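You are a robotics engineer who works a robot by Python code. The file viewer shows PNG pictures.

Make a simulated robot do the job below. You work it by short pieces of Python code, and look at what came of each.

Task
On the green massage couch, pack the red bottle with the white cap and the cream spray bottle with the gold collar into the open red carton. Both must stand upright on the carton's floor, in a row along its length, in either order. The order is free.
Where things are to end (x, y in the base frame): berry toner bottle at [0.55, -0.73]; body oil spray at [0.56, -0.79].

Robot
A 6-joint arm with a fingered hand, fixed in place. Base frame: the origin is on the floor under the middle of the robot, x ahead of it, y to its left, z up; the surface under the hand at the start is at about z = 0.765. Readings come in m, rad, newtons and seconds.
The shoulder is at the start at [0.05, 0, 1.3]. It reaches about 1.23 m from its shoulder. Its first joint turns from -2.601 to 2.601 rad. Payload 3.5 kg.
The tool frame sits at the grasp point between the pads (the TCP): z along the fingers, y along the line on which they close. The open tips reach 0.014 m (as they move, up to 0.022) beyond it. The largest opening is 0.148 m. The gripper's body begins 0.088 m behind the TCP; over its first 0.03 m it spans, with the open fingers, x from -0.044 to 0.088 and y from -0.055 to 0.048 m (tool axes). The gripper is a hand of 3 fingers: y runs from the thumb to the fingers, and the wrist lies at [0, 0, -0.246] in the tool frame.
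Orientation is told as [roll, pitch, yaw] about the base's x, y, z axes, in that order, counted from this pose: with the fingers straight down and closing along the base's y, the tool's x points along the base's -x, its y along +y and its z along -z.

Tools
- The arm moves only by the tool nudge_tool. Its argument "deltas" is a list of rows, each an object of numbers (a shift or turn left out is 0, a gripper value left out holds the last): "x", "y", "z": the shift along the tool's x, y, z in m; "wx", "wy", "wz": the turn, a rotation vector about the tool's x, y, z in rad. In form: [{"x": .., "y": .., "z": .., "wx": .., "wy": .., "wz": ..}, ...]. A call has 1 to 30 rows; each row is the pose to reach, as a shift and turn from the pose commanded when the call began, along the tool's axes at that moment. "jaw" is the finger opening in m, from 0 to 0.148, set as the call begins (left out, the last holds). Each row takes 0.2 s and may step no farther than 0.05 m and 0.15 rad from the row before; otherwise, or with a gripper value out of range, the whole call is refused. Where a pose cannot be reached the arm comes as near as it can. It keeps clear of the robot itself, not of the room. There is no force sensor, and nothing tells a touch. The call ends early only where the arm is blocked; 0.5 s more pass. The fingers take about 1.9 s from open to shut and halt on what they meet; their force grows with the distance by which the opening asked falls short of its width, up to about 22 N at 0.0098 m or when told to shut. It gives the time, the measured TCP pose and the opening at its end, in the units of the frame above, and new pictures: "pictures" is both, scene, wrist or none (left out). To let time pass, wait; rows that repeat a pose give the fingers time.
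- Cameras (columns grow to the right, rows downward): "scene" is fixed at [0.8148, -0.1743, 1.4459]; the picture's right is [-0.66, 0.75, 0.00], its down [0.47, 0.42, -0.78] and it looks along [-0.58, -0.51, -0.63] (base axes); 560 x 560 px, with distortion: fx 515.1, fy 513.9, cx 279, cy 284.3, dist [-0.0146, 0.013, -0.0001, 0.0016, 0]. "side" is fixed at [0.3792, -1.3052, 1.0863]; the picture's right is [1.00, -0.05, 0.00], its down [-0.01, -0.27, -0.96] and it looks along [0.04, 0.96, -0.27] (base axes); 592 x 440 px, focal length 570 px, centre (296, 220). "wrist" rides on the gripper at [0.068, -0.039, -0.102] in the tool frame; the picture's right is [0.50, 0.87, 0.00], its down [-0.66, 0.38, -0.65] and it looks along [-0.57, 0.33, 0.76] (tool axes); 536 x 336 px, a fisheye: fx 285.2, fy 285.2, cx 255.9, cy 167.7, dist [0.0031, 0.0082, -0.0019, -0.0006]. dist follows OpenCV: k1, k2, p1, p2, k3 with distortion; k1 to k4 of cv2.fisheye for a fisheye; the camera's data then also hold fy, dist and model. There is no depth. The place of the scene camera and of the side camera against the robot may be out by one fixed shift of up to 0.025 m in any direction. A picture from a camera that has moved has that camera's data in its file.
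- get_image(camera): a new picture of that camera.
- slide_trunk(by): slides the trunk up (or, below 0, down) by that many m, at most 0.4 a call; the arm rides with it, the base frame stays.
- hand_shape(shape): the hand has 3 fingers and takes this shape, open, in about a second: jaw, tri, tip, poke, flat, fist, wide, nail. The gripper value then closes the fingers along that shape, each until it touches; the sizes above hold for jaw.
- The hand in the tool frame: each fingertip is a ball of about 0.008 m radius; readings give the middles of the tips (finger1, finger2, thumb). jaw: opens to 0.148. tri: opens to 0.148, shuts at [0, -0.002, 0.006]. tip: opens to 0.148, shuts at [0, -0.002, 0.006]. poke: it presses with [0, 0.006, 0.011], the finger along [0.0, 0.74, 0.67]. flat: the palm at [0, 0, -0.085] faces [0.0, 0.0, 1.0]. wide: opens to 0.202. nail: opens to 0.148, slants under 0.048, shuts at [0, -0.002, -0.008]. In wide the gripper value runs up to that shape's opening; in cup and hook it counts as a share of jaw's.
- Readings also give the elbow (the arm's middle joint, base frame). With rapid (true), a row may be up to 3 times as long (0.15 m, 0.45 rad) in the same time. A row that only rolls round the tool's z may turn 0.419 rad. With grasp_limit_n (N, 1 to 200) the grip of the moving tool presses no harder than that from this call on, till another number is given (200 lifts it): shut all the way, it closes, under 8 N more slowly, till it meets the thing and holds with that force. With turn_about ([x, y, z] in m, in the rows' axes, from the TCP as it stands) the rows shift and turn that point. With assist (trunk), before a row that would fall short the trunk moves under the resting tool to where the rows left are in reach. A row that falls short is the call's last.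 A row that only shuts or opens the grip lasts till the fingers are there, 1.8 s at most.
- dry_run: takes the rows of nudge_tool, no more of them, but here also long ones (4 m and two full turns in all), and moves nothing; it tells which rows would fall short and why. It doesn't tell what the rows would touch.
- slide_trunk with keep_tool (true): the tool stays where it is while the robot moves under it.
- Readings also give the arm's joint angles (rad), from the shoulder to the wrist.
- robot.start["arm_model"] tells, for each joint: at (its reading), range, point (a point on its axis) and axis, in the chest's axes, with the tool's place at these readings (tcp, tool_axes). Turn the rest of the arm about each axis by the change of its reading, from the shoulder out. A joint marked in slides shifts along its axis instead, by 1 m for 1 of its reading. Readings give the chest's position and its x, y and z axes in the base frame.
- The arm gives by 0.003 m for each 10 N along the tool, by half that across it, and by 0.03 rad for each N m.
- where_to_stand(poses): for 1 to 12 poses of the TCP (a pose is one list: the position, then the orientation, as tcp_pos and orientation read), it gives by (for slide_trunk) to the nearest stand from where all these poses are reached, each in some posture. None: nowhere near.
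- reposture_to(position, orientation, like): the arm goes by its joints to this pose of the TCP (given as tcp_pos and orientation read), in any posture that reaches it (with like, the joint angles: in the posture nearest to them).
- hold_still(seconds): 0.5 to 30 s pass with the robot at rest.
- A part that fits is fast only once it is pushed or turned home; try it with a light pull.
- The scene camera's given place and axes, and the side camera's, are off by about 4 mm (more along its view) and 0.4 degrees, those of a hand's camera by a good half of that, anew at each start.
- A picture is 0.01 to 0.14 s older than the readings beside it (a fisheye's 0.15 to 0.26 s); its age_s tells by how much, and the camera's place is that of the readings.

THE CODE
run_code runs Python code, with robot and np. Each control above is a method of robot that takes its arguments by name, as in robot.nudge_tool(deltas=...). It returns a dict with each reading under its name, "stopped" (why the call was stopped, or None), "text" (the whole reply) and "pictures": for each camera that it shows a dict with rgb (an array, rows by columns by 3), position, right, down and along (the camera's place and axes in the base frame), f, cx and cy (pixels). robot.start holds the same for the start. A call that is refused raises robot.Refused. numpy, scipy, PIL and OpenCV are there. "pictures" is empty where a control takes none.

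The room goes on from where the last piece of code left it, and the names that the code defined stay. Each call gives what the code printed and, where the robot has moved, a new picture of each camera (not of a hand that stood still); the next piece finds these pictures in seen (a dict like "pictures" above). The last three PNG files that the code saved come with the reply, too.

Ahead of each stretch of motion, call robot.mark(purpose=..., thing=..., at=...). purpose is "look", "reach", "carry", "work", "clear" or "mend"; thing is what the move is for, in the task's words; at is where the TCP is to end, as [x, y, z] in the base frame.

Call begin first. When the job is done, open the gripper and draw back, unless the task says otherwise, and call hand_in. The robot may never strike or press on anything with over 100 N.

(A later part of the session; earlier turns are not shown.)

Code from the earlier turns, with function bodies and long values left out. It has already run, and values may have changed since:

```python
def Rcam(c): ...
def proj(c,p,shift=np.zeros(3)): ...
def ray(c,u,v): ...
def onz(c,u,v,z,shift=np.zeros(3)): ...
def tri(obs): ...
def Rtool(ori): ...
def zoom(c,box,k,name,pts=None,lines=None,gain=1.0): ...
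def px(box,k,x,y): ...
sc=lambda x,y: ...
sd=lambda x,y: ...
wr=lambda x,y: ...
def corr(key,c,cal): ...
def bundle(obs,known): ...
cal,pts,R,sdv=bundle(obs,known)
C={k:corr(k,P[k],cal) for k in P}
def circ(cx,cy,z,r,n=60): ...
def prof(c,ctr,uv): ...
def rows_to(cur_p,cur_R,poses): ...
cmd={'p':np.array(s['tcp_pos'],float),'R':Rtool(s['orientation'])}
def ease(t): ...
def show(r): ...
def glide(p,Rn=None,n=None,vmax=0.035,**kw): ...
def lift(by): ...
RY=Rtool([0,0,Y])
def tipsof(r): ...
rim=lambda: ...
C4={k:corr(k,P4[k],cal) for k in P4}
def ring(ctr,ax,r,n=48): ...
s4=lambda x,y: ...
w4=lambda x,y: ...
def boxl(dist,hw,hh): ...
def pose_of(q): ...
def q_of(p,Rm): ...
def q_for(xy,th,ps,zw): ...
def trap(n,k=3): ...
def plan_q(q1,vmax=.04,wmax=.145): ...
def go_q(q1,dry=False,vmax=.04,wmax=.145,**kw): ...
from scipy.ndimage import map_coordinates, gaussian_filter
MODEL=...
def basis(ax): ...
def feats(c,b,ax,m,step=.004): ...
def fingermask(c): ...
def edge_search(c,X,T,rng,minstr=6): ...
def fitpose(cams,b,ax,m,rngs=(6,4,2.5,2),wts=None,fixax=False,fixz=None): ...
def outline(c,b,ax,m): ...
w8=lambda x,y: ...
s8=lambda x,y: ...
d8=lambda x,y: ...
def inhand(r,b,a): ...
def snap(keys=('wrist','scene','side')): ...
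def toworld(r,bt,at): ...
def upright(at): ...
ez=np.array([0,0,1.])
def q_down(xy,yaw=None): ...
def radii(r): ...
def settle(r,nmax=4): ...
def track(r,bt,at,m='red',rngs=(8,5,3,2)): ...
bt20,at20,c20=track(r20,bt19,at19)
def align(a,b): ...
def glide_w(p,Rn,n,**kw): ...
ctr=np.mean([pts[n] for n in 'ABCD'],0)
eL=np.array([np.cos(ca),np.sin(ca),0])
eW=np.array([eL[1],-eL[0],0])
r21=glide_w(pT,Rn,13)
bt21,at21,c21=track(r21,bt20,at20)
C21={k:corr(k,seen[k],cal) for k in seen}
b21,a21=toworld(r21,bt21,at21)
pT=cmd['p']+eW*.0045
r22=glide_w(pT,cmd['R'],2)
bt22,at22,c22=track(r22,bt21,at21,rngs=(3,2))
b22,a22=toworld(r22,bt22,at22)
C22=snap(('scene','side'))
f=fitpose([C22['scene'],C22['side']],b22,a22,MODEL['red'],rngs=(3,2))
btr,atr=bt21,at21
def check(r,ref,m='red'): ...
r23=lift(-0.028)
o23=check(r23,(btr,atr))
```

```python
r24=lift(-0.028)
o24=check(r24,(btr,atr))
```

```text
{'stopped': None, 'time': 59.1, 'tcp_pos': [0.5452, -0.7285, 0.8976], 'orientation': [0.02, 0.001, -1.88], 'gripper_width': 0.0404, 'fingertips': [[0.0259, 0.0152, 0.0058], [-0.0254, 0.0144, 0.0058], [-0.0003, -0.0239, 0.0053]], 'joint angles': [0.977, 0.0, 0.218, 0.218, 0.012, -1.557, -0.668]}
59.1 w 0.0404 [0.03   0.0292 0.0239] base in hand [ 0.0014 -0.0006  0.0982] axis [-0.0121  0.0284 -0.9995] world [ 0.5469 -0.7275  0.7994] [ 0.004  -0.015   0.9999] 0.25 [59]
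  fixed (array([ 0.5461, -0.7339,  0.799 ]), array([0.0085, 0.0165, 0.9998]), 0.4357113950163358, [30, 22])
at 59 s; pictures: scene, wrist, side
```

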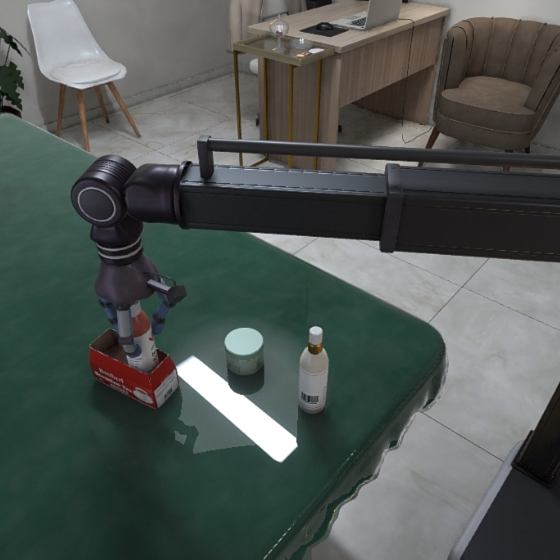

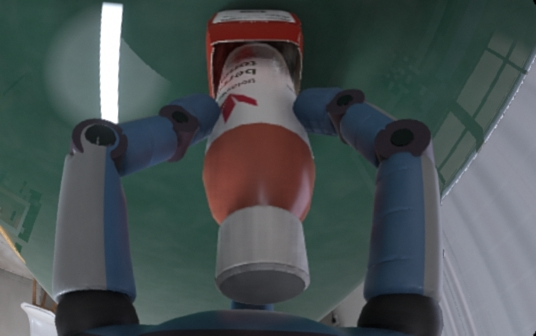

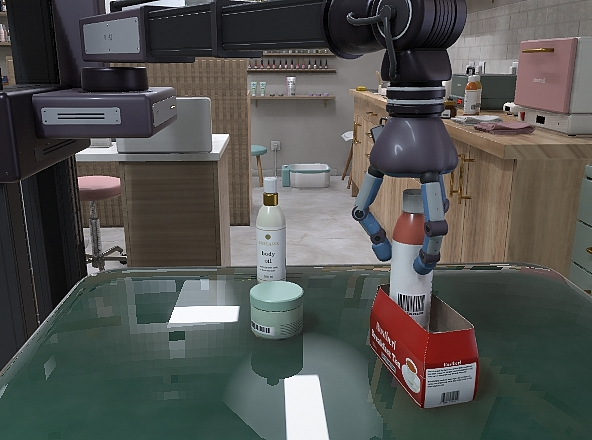

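```python
def vedge(c,u,v0,v1):
    a=gaussian_filter(c['rgb'].astype(float),(.5,1.5,0))[v0:v1,u];g_=np.linalg.norm(np.diff(a,axis=0),axis=1);j=g_.argmax()
    w=np.clip(g_-.5*g_[j],0,None)*(abs(np.arange(len(g_))-j)<3);return round(v0+.5+w@np.arange(len(g_))/w.sum(),2)
def hedge(c,v,u0,u1):
    a=gaussian_filter(c['rgb'].astype(float),(1.5,.5,0))[v,u0:u1];g_=np.linalg.norm(np.diff(a,axis=0),axis=1);j=g_.argmax()
    w=np.clip(g_-.5*g_[j],0,None)*(abs(np.arange(len(g_))-j)<3);return round(u0+.5+w@np.arange(len(g_))/w.sum(),2)
def marks(c): return vedge(c,258,112,140),vedge(c,258,195,225),hedge(c,175,195,215),hedge(c,175,305,325),hedge(c,260,205,225),hedge(c,260,297,317)
for nm,c in(('c20',c20),('c21',c21),('c22',c22),('23',o23[2]),('24',o24[2])): print(nm,marks(c))
zoom(o24[2],(190,0,330,135),9,'a.png',gain=1.6)
zoom(o24[3]['side'],(350,230,490,420),6,'b.png',gain=1.4,lines=[proj(C['side'],rim())])
zoom(o24[3]['scene'],(80,300,190,415),10,'c.png',gain=1.6,lines=[proj(C['scene'],rim())])
```

```text
c20 (np.float64(121.89), np.float64(205.36), np.float64(200.99), np.float64(313.78), np.float64(214.5), np.float64(305.87))
c21 (np.float64(121.98), np.float64(205.32), np.float64(201.87), np.float64(314.71), np.float64(215.38), np.float64(306.84))
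c22 (np.float64(122.32), np.float64(205.1), np.float64(201.92), np.float64(314.89), np.float64(215.84), np.float64(306.97))
23 (np.float64(122.3), np.float64(205.23), np.float64(201.94), np.float64(314.92), np.float64(215.86), np.float64(306.98))
24 (np.float64(122.3), np.float64(205.12), np.float64(201.94), np.float64(314.93), np.float64(215.83), np.float64(306.98))
at 59 s; pictures: a.png, b.png, c.png
```

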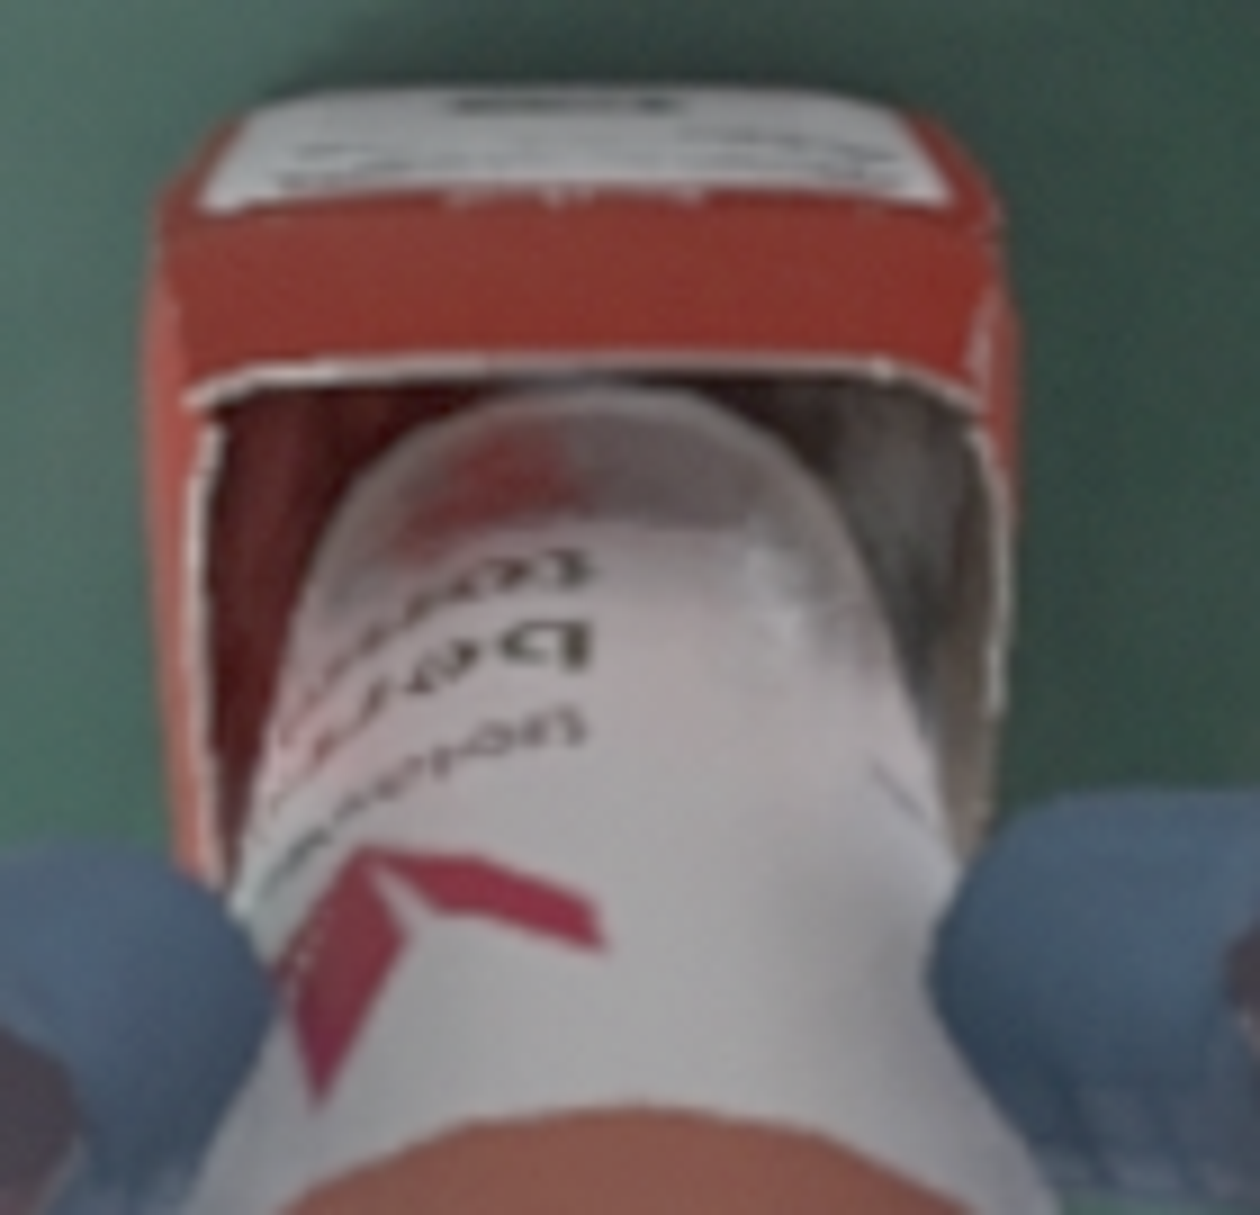

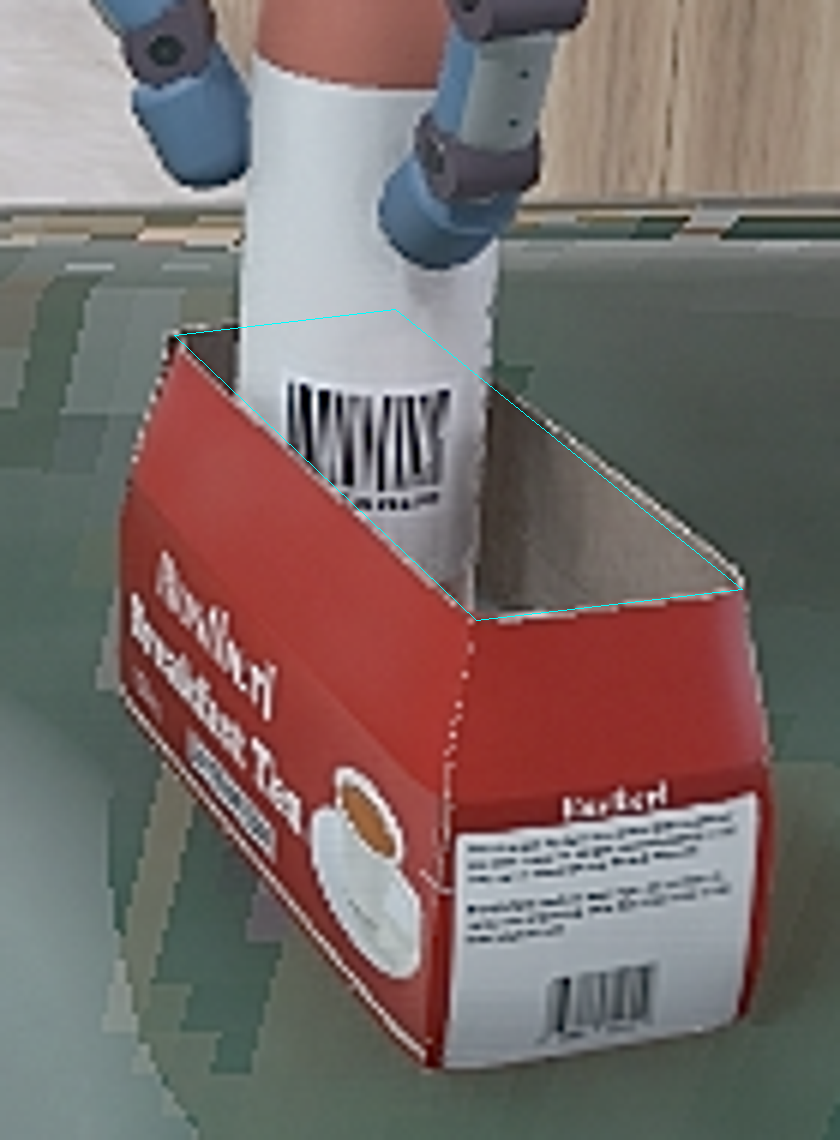

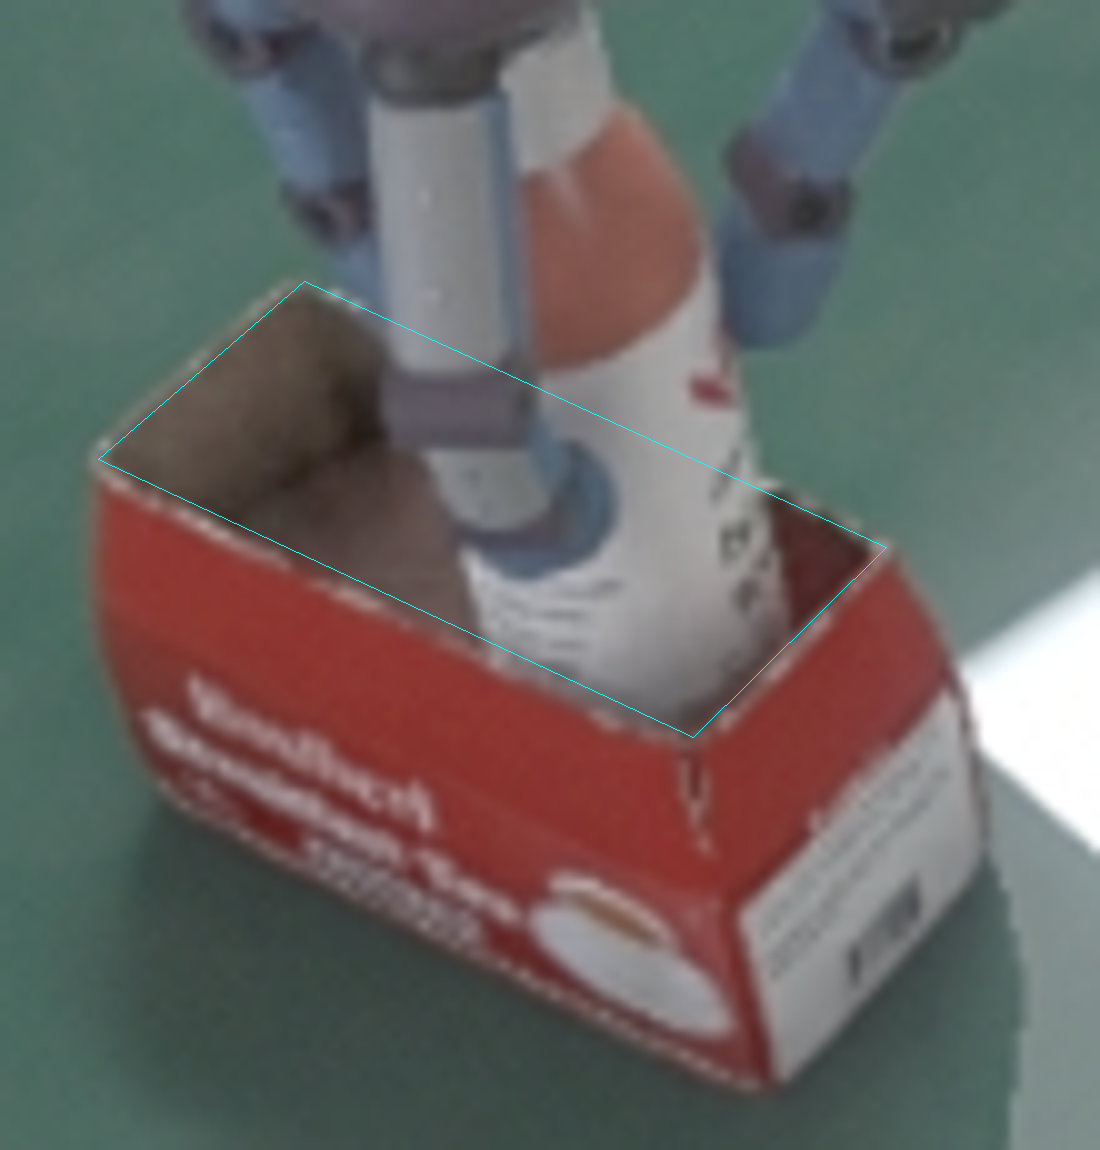

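```python
r25=lift(-0.0305)
o25=check(r25,(btr,atr));print(marks(o25[2]))
zoom(o25[3]['side'],(350,230,490,420),6,'b.png',gain=1.4,lines=[proj(C['side'],rim())])
```

```text
{'stopped': None, 'time': 60.2, 'tcp_pos': [0.5448, -0.7289, 0.8674], 'orientation': [0.02, 0.001, -1.88], 'gripper_width': 0.0396, 'fingertips': [[0.0259, 0.0152, 0.0058], [-0.0239, 0.0153, 0.0067], [-0.0003, -0.0239, 0.0053]], 'joint angles': [0.977, 0.0, 0.218, 0.218, 0.012, -1.557, -0.667]}
60.2 w 0.0396 [0.03   0.0284 0.0239] base in hand [0.0006 0.0037 0.0962] axis [ 0.0191 -0.0002 -0.9998] world [ 0.5504 -0.7299  0.7713] [-0.0137  0.0234  0.9996] 0.56 [50]
  fixed (array([ 0.5458, -0.7376,  0.7691]), array([0.0133, 0.0487, 0.9987]), 0.4681597528176887, [28, 19])
(np.float64(121.62), np.float64(204.32), np.float64(201.73), np.float64(314.35), np.float64(214.5), np.float64(305.96))
at 60 s; pictures: scene, wrist, side, b.png
```

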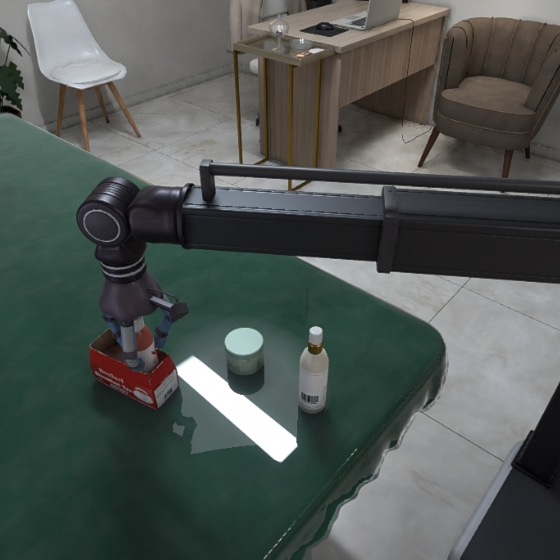

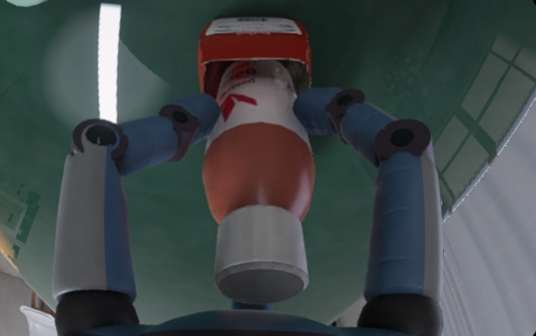

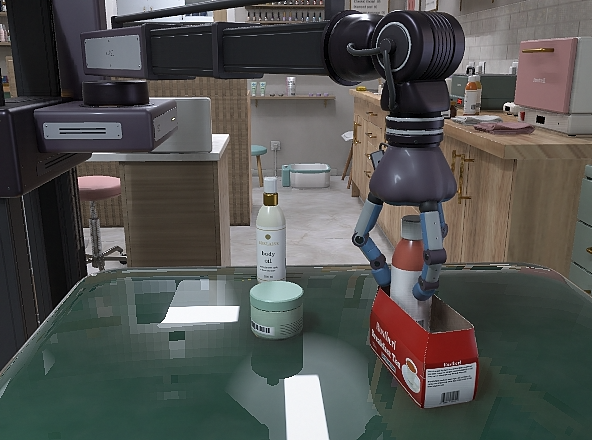

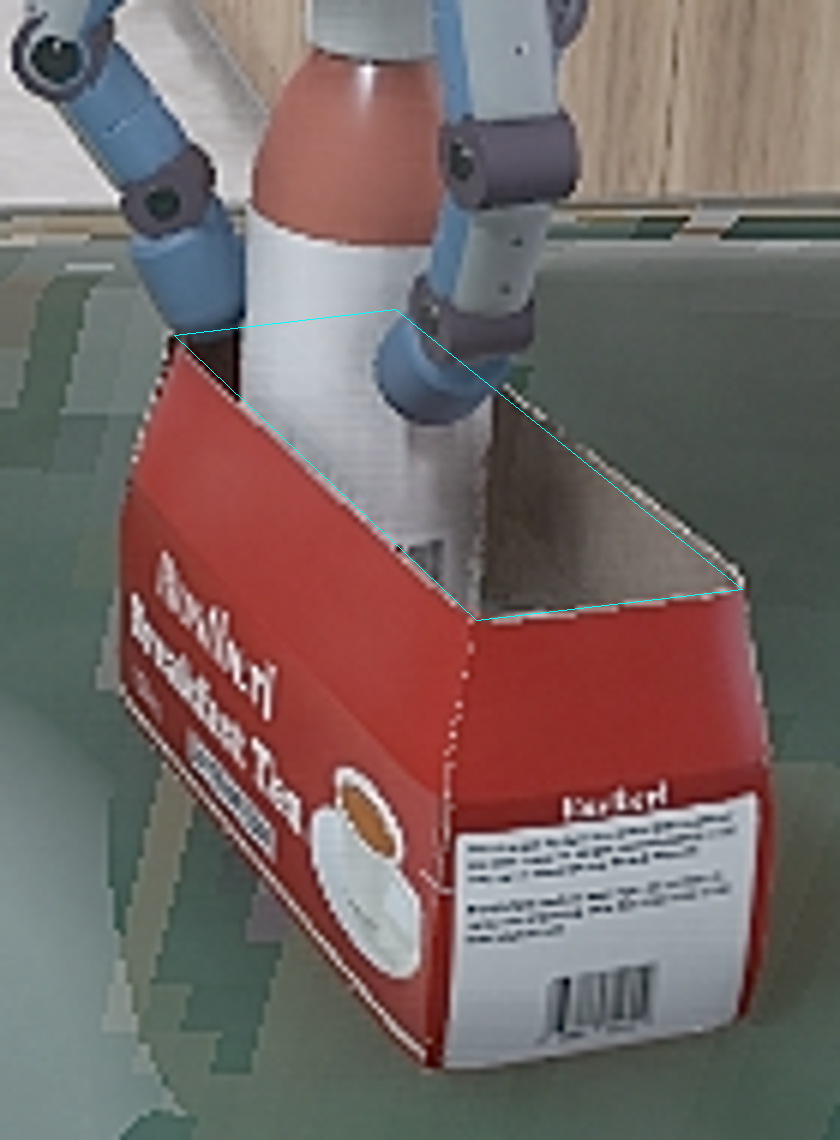

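```python
robot.mark(purpose='clear',thing='red bottle with the white cap',at=[.545,-.729,.867])
r26=robot.nudge_tool(deltas=[{}],grasp_limit_n=2);show(r26)
print(marks(snap(('wrist',))['wrist']))
r26=robot.nudge_tool(deltas=[{}],jaw=0.078);show(r26)
o26=check(r26,(btr,atr));print(marks(o26[2]))
zoom(o26[3]['side'],(340,200,490,420),5,'b.png',gain=1.4,lines=[proj(C['side'],rim())])
```

```text
{'stopped': None, 'time': 61.0, 'tcp_pos': [0.5448, -0.7291, 0.8673], 'orientation': [0.02, 0.001, -1.88], 'gripper_width': 0.0413, 'fingertips': [[0.0256, 0.0167, 0.006], [-0.0252, 0.0148, 0.0058], [0.0004, -0.027, 0.006]], 'joint angles': [0.977, 0.0, 0.218, 0.218, 0.012, -1.557, -0.667]}
(np.float64(118.9), np.float64(200.54), np.float64(200.77), np.float64(313.63), np.float64(212.01), np.float64(304.67))
{'stopped': None, 'time': 62.4, 'tcp_pos': [0.5461, -0.729, 0.8666], 'orientation': [0.02, 0.001, -1.88], 'gripper_width': 0.0769, 'fingertips': [[0.0403, 0.0243, 0.0059], [-0.0401, 0.0222, 0.0056], [-0.0001, -0.0478, 0.0056]], 'joint angles': [0.977, 0.0, 0.218, 0.218, 0.012, -1.557, -0.667]}
62.4 w 0.0769 [0.0471 0.0458 0.0478] base in hand [-0.0006  0.003   0.0964] axis [ 0.0114  0.0167 -0.9998] world [ 0.5506 -0.731   0.7703] [0.0001 0.0109 0.9999] 0.26 [71]
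  fixed (array([ 0.5464, -0.7367,  0.7668]), array([0.022 , 0.0286, 0.9993]), 0.30180149901737885, [35, 25])
(np.float64(124.95), np.float64(206.76), np.float64(206.52), np.float64(317.07), np.float64(221.75), np.float64(310.71))
at 62 s; pictures: scene, wrist, side, b.png
```

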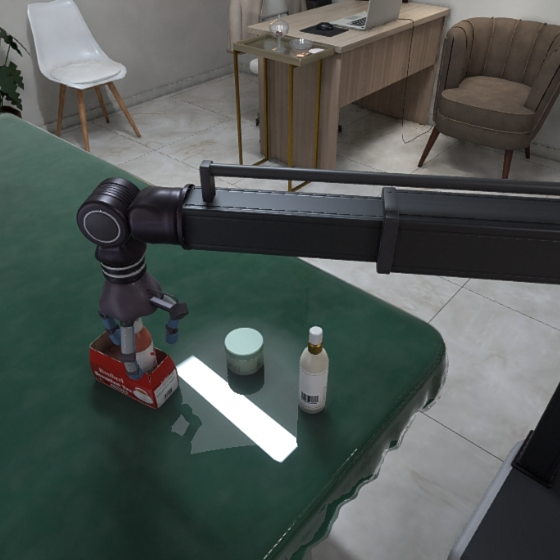

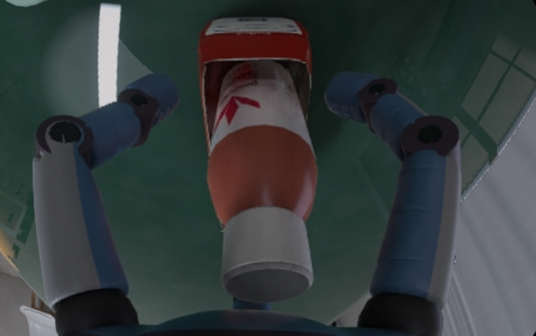

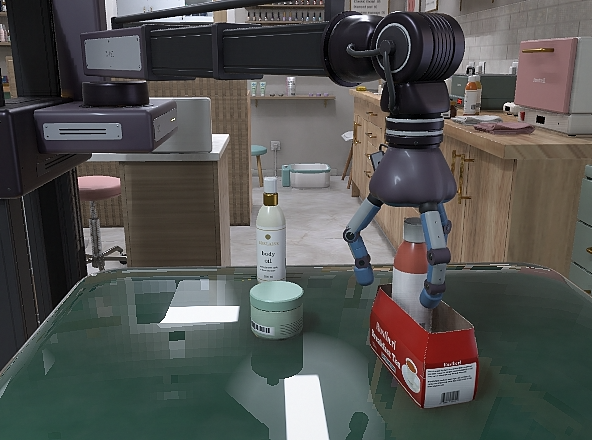

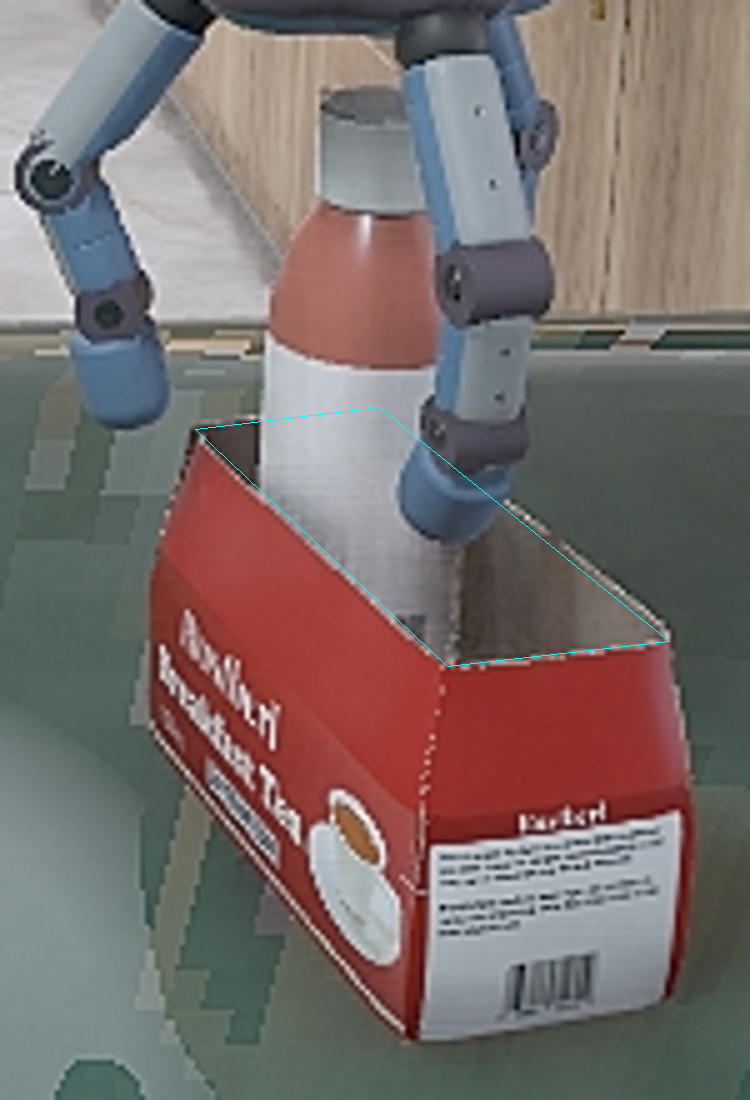

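```python
robot.mark(purpose='clear',thing='red bottle with the white cap',at=[.546,-.729,.97])
r27=lift(0.104)
C27=snap()
# spray profile from the side camera, where the red bottle no longer hides it
cs=C27['side'];cs0=C4['side']
for v in range(180,282,4):
    uc=proj(cs,[pts['spray'][0],pts['spray'][1],.85])[0,0];z=prof(cs,pts['spray'],(uc,v))[0]
    rg=.0098 if z>.908 else (.011 if z>.893 else np.interp(z,[.862,.878,.893],[.022,.0193,.012]))
    u0=proj(cs,[pts['spray'][0],pts['spray'][1],z])[0,0];hw=rg*570/.84
    l=hedge(cs,v,int(u0-hw-3),int(u0-hw+5));r_=hedge(cs,v,int(u0+hw-3),int(u0+hw+5))
    a_,b_=prof(cs,pts['spray'],(l,v)),prof(cs,pts['spray'],(r_,v));print(v,round(z,4),round((b_[1]-a_[1])/2,4),round((b_[1]+a_[1])/2,4))
zoom(cs,(240,170,305,290),9,'a.png',gain=1.2)
fs=fitpose([C27['scene'],C27['side']],np.r_[pts['spray'][:2],.765],ez,MODEL['spray'],rngs=(3,2),fixax=True,fixz=.7653);print(fs)
fr=fitpose([C27['scene'],C27['side']],[.547,-.732,.767],ez,MODEL['red_in'],rngs=(3,2),fixax=True);print(fr)
zoom(C27['wrist'],(190,0,330,135),8,'b.png',gain=1.4)
```

```text
{'stopped': None, 'time': 64.2, 'tcp_pos': [0.5452, -0.7293, 0.9698], 'orientation': [0.02, 0.001, -1.88], 'gripper_width': 0.077, 'fingertips': [[0.0403, 0.0243, 0.0059], [-0.0401, 0.0222, 0.0056], [-0.0001, -0.0478, 0.0056]], 'joint angles': [0.977, 0.0, 0.22, 0.22, 0.012, -1.557, -0.668]}
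180 0.9309 0.0088 -0.002
184 0.925 0.0086 -0.0022
188 0.9191 0.008 -0.0016
192 0.9131 0.0109 -0.0003
196 0.9071 0.0109 -0.0004
200 0.9011 0.0108 -0.0004
204 0.8951 0.0103 0.0001
208 0.889 0.0132 -0.0028
212 0.8829 0.016 -0.0023
216 0.8768 0.0176 -0.0026
220 0.8707 0.0219 -0.0005
224 0.8645 0.0222 -0.0003
228 0.8584 0.0222 -0.0004
232 0.8522 0.022 -0.0002
236 0.8459 0.0219 -0.0002
240 0.8397 0.0213 0.0004
244 0.8334 0.0216 0.0
248 0.8271 0.0216 -0.0001
252 0.8208 0.0216 -0.0001
256 0.8145 0.0217 -0.0002
260 0.8081 0.0213 0.0001
264 0.8017 0.0218 -0.0007
268 0.7953 0.0214 -0.0012
272 0.7888 0.022 -0.0008
276 0.7823 0.022 -0.0009
280 0.7758 0.0218 -0.0008
(array([ 0.3909, -0.5052,  0.7653]), array([0., 0., 1.]), 0.12089416278056508, [46, 46])
(array([ 0.5486, -0.7328,  0.7673]), array([0., 0., 1.]), 0.15913725255642128, [34, 37])
at 64 s; pictures: scene, wrist, side, a.png, b.png
```

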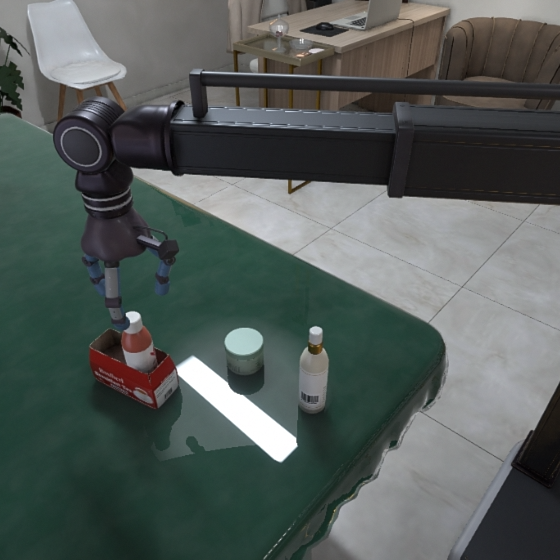

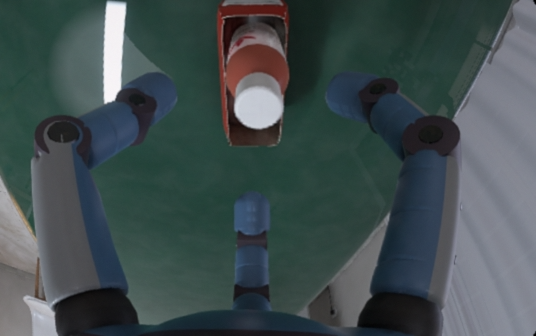

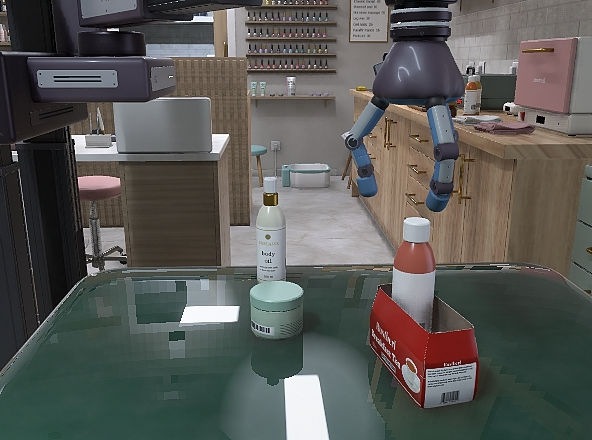

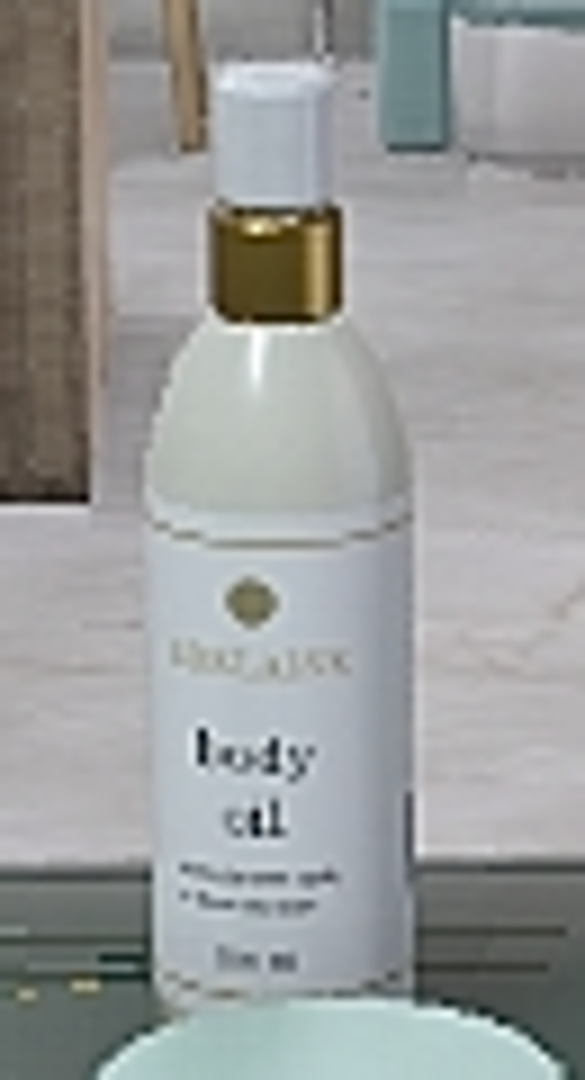

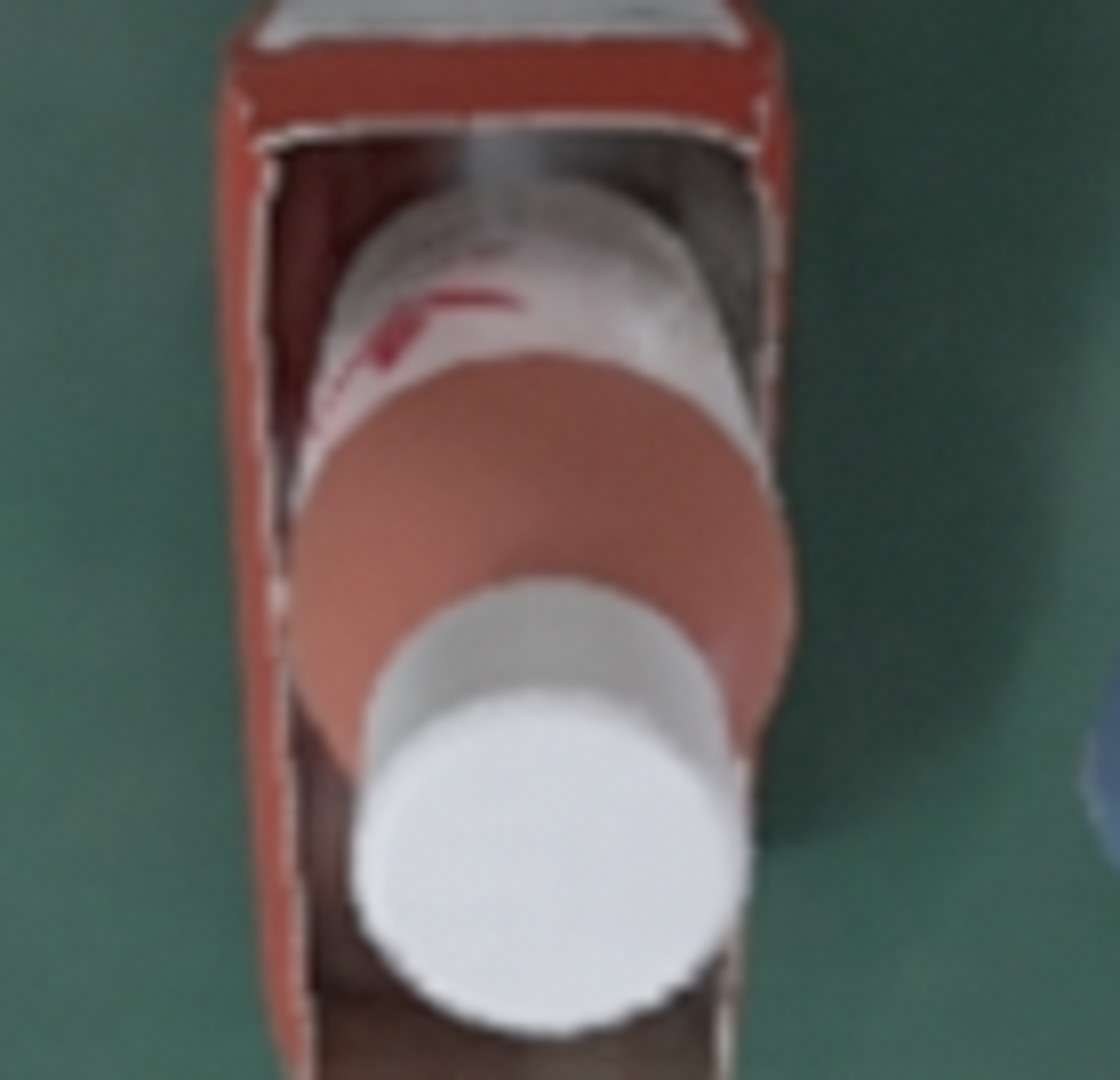

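```python
robot.mark(purpose='reach',thing='cream spray bottle with the gold collar',at=[.391,-.5045,.858])
r28=glide_w(np.array([.3907,-.5043]),RY,12,grasp_limit_n=200)
c28=snap(('wrist',))['wrist']
sp0=np.array([.391,-.505,.7653])
zoom(c28,(190,0,330,135),8,'a.png',gain=1.3,lines=[proj(c28,circ(.391,-.505,z,r)) for z,r in((.9336,.0095),(.866,.022),(.77,.022))])
```

```text
{'stopped': None, 'time': 67.0, 'tcp_pos': [0.3893, -0.5043, 0.9706], 'orientation': [0.004, 0.001, -1.879], 'gripper_width': 0.077, 'fingertips': [[0.0403, 0.0243, 0.0059], [-0.0401, 0.0222, 0.0056], [-0.0001, -0.0478, 0.0056]], 'joint angles': [0.981, 0.0, 0.084, 0.084, 0.002, -1.567, -0.67]}
at 67 s; pictures: scene, wrist, side, a.png
```

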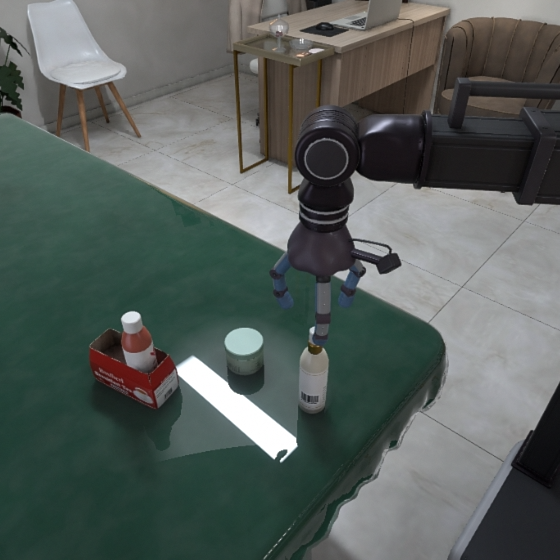

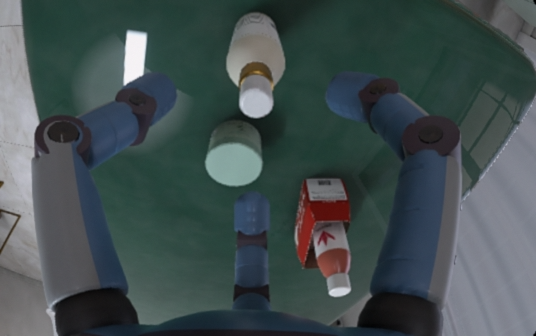

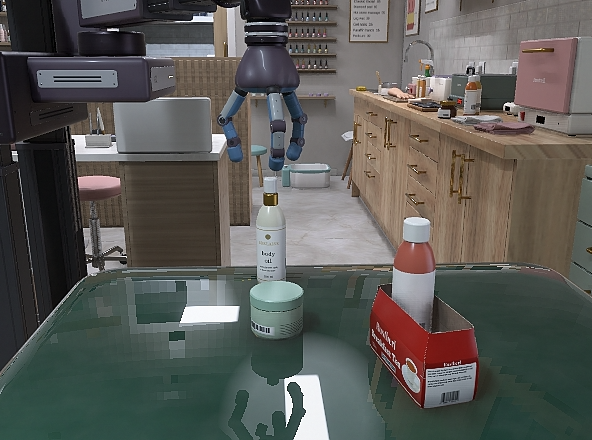

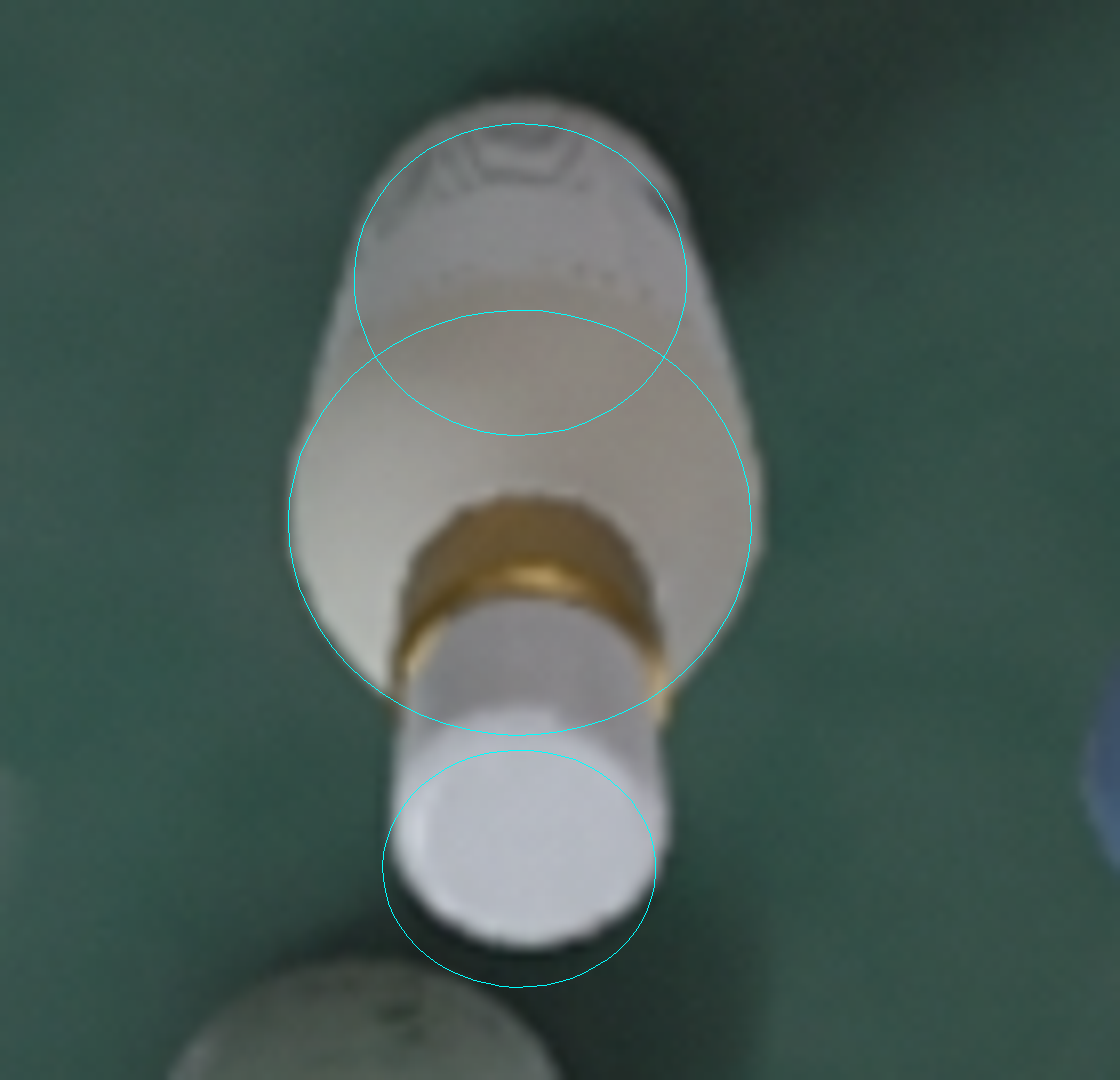

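```python
robot.mark(purpose='reach',thing='cream spray bottle with the gold collar',at=[.391,-.5045,.858])
r29=lift(-0.1122)
C29=snap()
MODEL['spray']=dict(sil=[(.012,.098,.0222),(.150,.165,.0096)],rings=[(.004,.0222),(.1285,.0111)],H=.1686)
zoom(C29['wrist'],(90,20,420,336),4,'a.png',gain=1.4,lines=[proj(C29['wrist'],circ(.391,-.5045,z,r)) for z,r in((.9336,.0095),(.9125,.011),(.894,.011),(.866,.022),(.77,.022))])
```

```text
{'stopped': None, 'time': 68.8, 'tcp_pos': [0.3888, -0.5044, 0.8587], 'orientation': [0.004, 0.001, -1.879], 'gripper_width': 0.077, 'fingertips': [[0.0403, 0.0243, 0.0059], [-0.0401, 0.0222, 0.0056], [-0.0001, -0.0478, 0.0056]], 'joint angles': [0.981, 0.0, 0.084, 0.084, 0.002, -1.569, -0.67]}
at 69 s; pictures: scene, wrist, side, a.png
```

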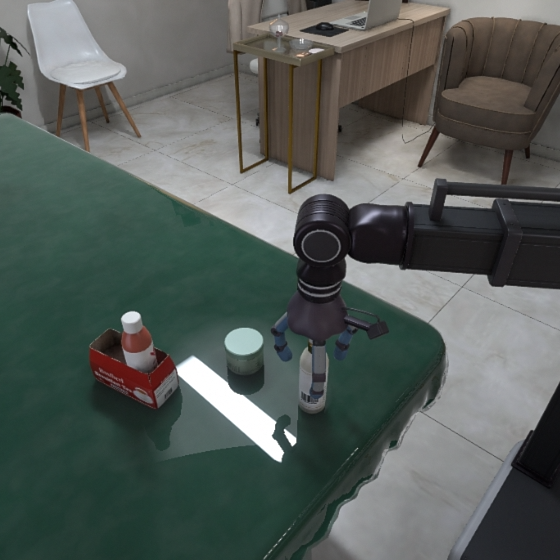

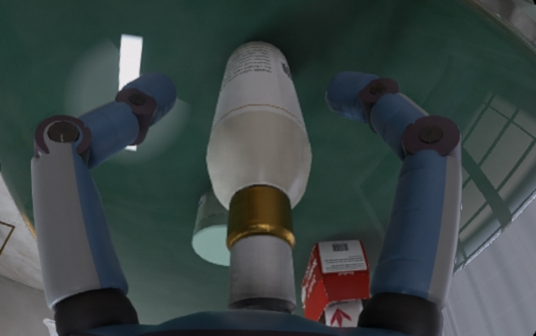

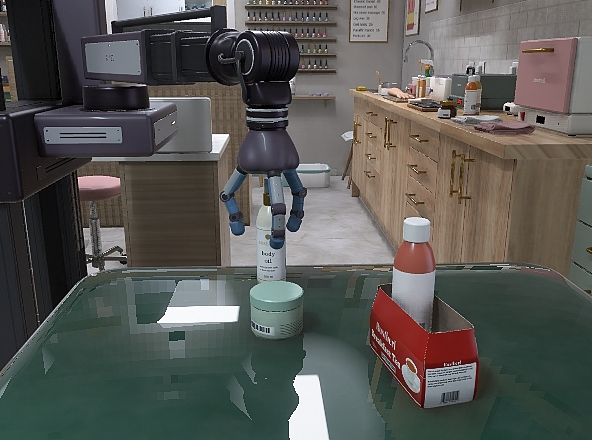

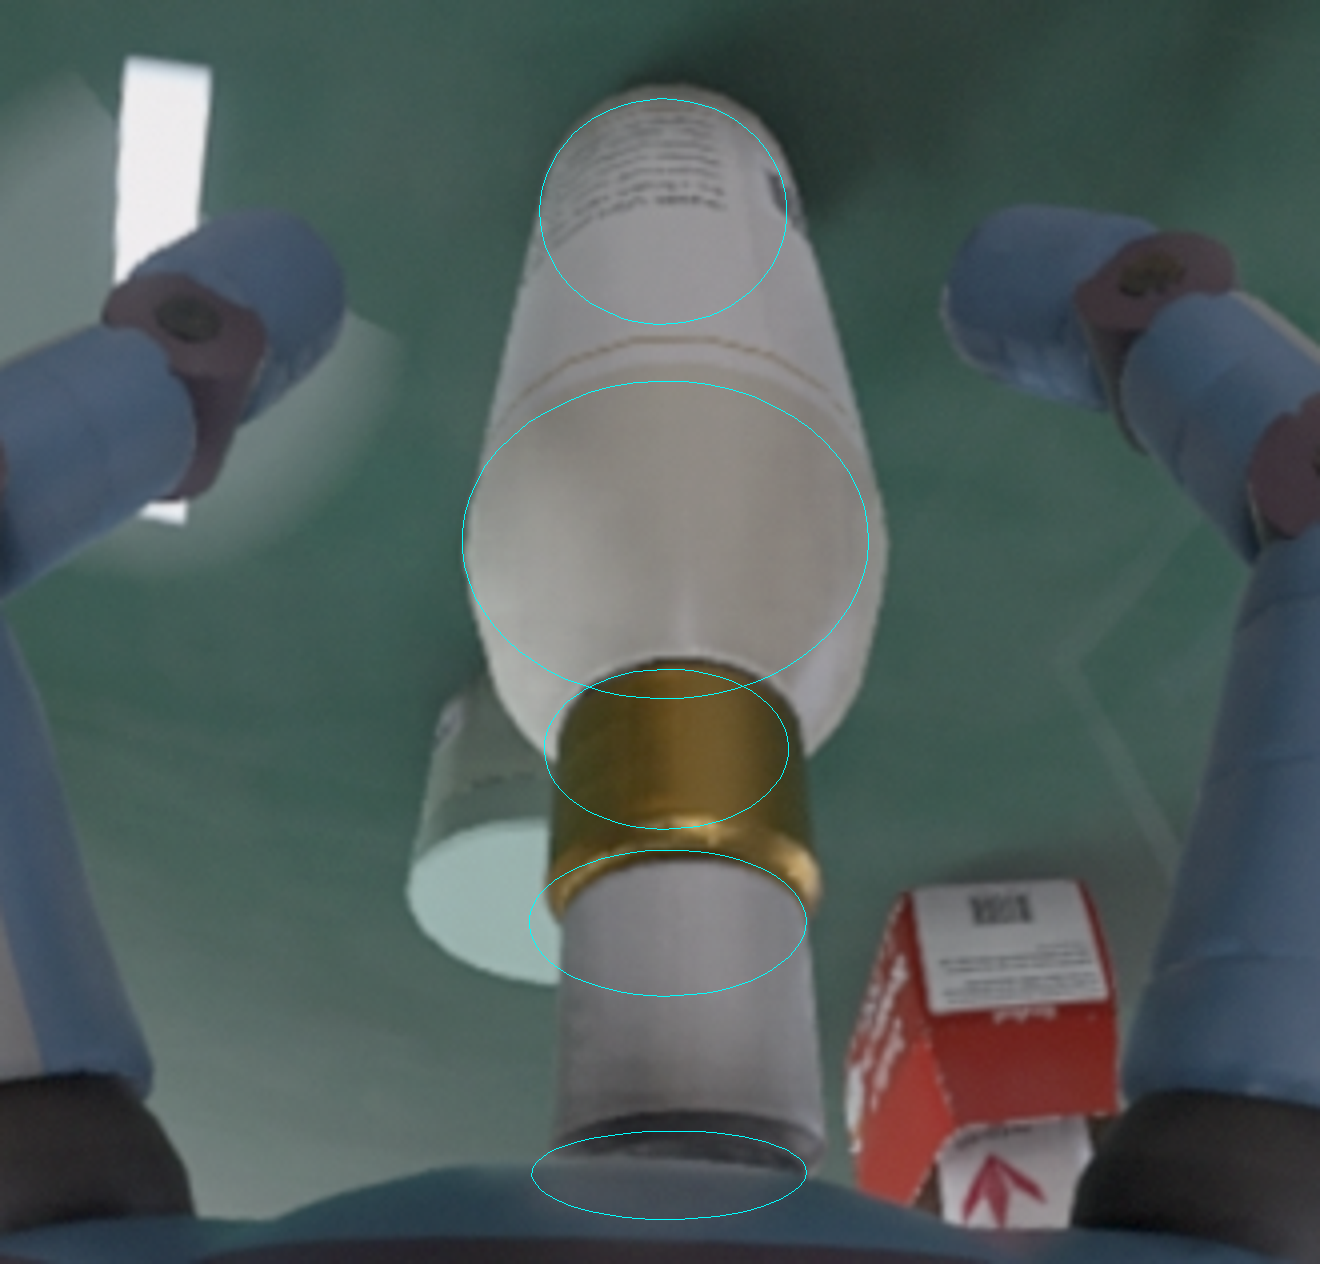

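```python
f29=fitpose([C29['wrist']],[.392,-.504,.766],ez,MODEL['spray'],rngs=(6,4,3,2));print(f29)
bt29,at29=inhand(r29,*f29[:2]);ax_t=bt29+at29*(0.006-bt29[2])/at29[2];print(bt29,at29,'axis at tips',ax_t)
d=np.array([ax_t[0]-.0002,ax_t[1]-.001,0]);print(d)
assert np.linalg.norm(d)<.005 and f29[2]<.4
pT=cmd['p']+cmd['R']@d
robot.mark(purpose='reach',thing='cream spray bottle with the gold collar',at=[float(v) for v in pT])
row=dict(x=float(d[0]),y=float(d[1]))
r30=robot.nudge_tool(deltas=[row]*7,jaw=0.0,grasp_limit_n=200);cmd['p']=pT;show(r30)
r30=settle(r30)
bt30,at30,c30=track(r30,bt29-d,at29,m='spray')
zoom(c30,(90,20,420,336),4,'a.png',gain=1.4,pts=outline(c30,*toworld(r30,bt30,at30),MODEL['spray']))
```

```text
(array([ 0.3916, -0.5023,  0.7657]), array([ 0.0022, -0.0044,  1.    ]), 0.10673419669721368, [72])
[0.0027 0.0017 0.093 ] [-0.0026  0.0074 -1.    ] axis at tips [0.0025 0.0023 0.006 ]
[0.0023 0.0013 0.    ]
{'stopped': None, 'time': 70.8, 'tcp_pos': [0.3907, -0.5038, 0.859], 'orientation': [0.004, 0.001, -1.879], 'gripper_width': 0.0373, 'fingertips': [[0.0235, 0.0137, 0.006], [-0.0226, 0.0127, 0.006], [0.0003, -0.0262, 0.0054]], 'joint angles': [0.976, 0.0, 0.084, 0.084, 0.002, -1.569, -0.667]}
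70.8 0.0373 [0.0272 0.0259 0.0262] [ 0.0235  0.0137  0.006  -0.0226  0.0127  0.006   0.0003 -0.0262  0.0054]
71.3 0.0373 [0.0272 0.0259 0.0262] [ 0.0235  0.0137  0.006  -0.0226  0.0127  0.006   0.0003 -0.0262  0.0054]
71.3 w 0.0373 [0.0272 0.0259 0.0262] base in hand [0.0006 0.0003 0.0929] axis [-0.0081  0.0108 -0.9999] world [ 0.3917 -0.5033  0.7661] [ 0.0037 -0.0107  0.9999] 0.2 [54]
at 71 s; pictures: scene, wrist, side, a.png
```

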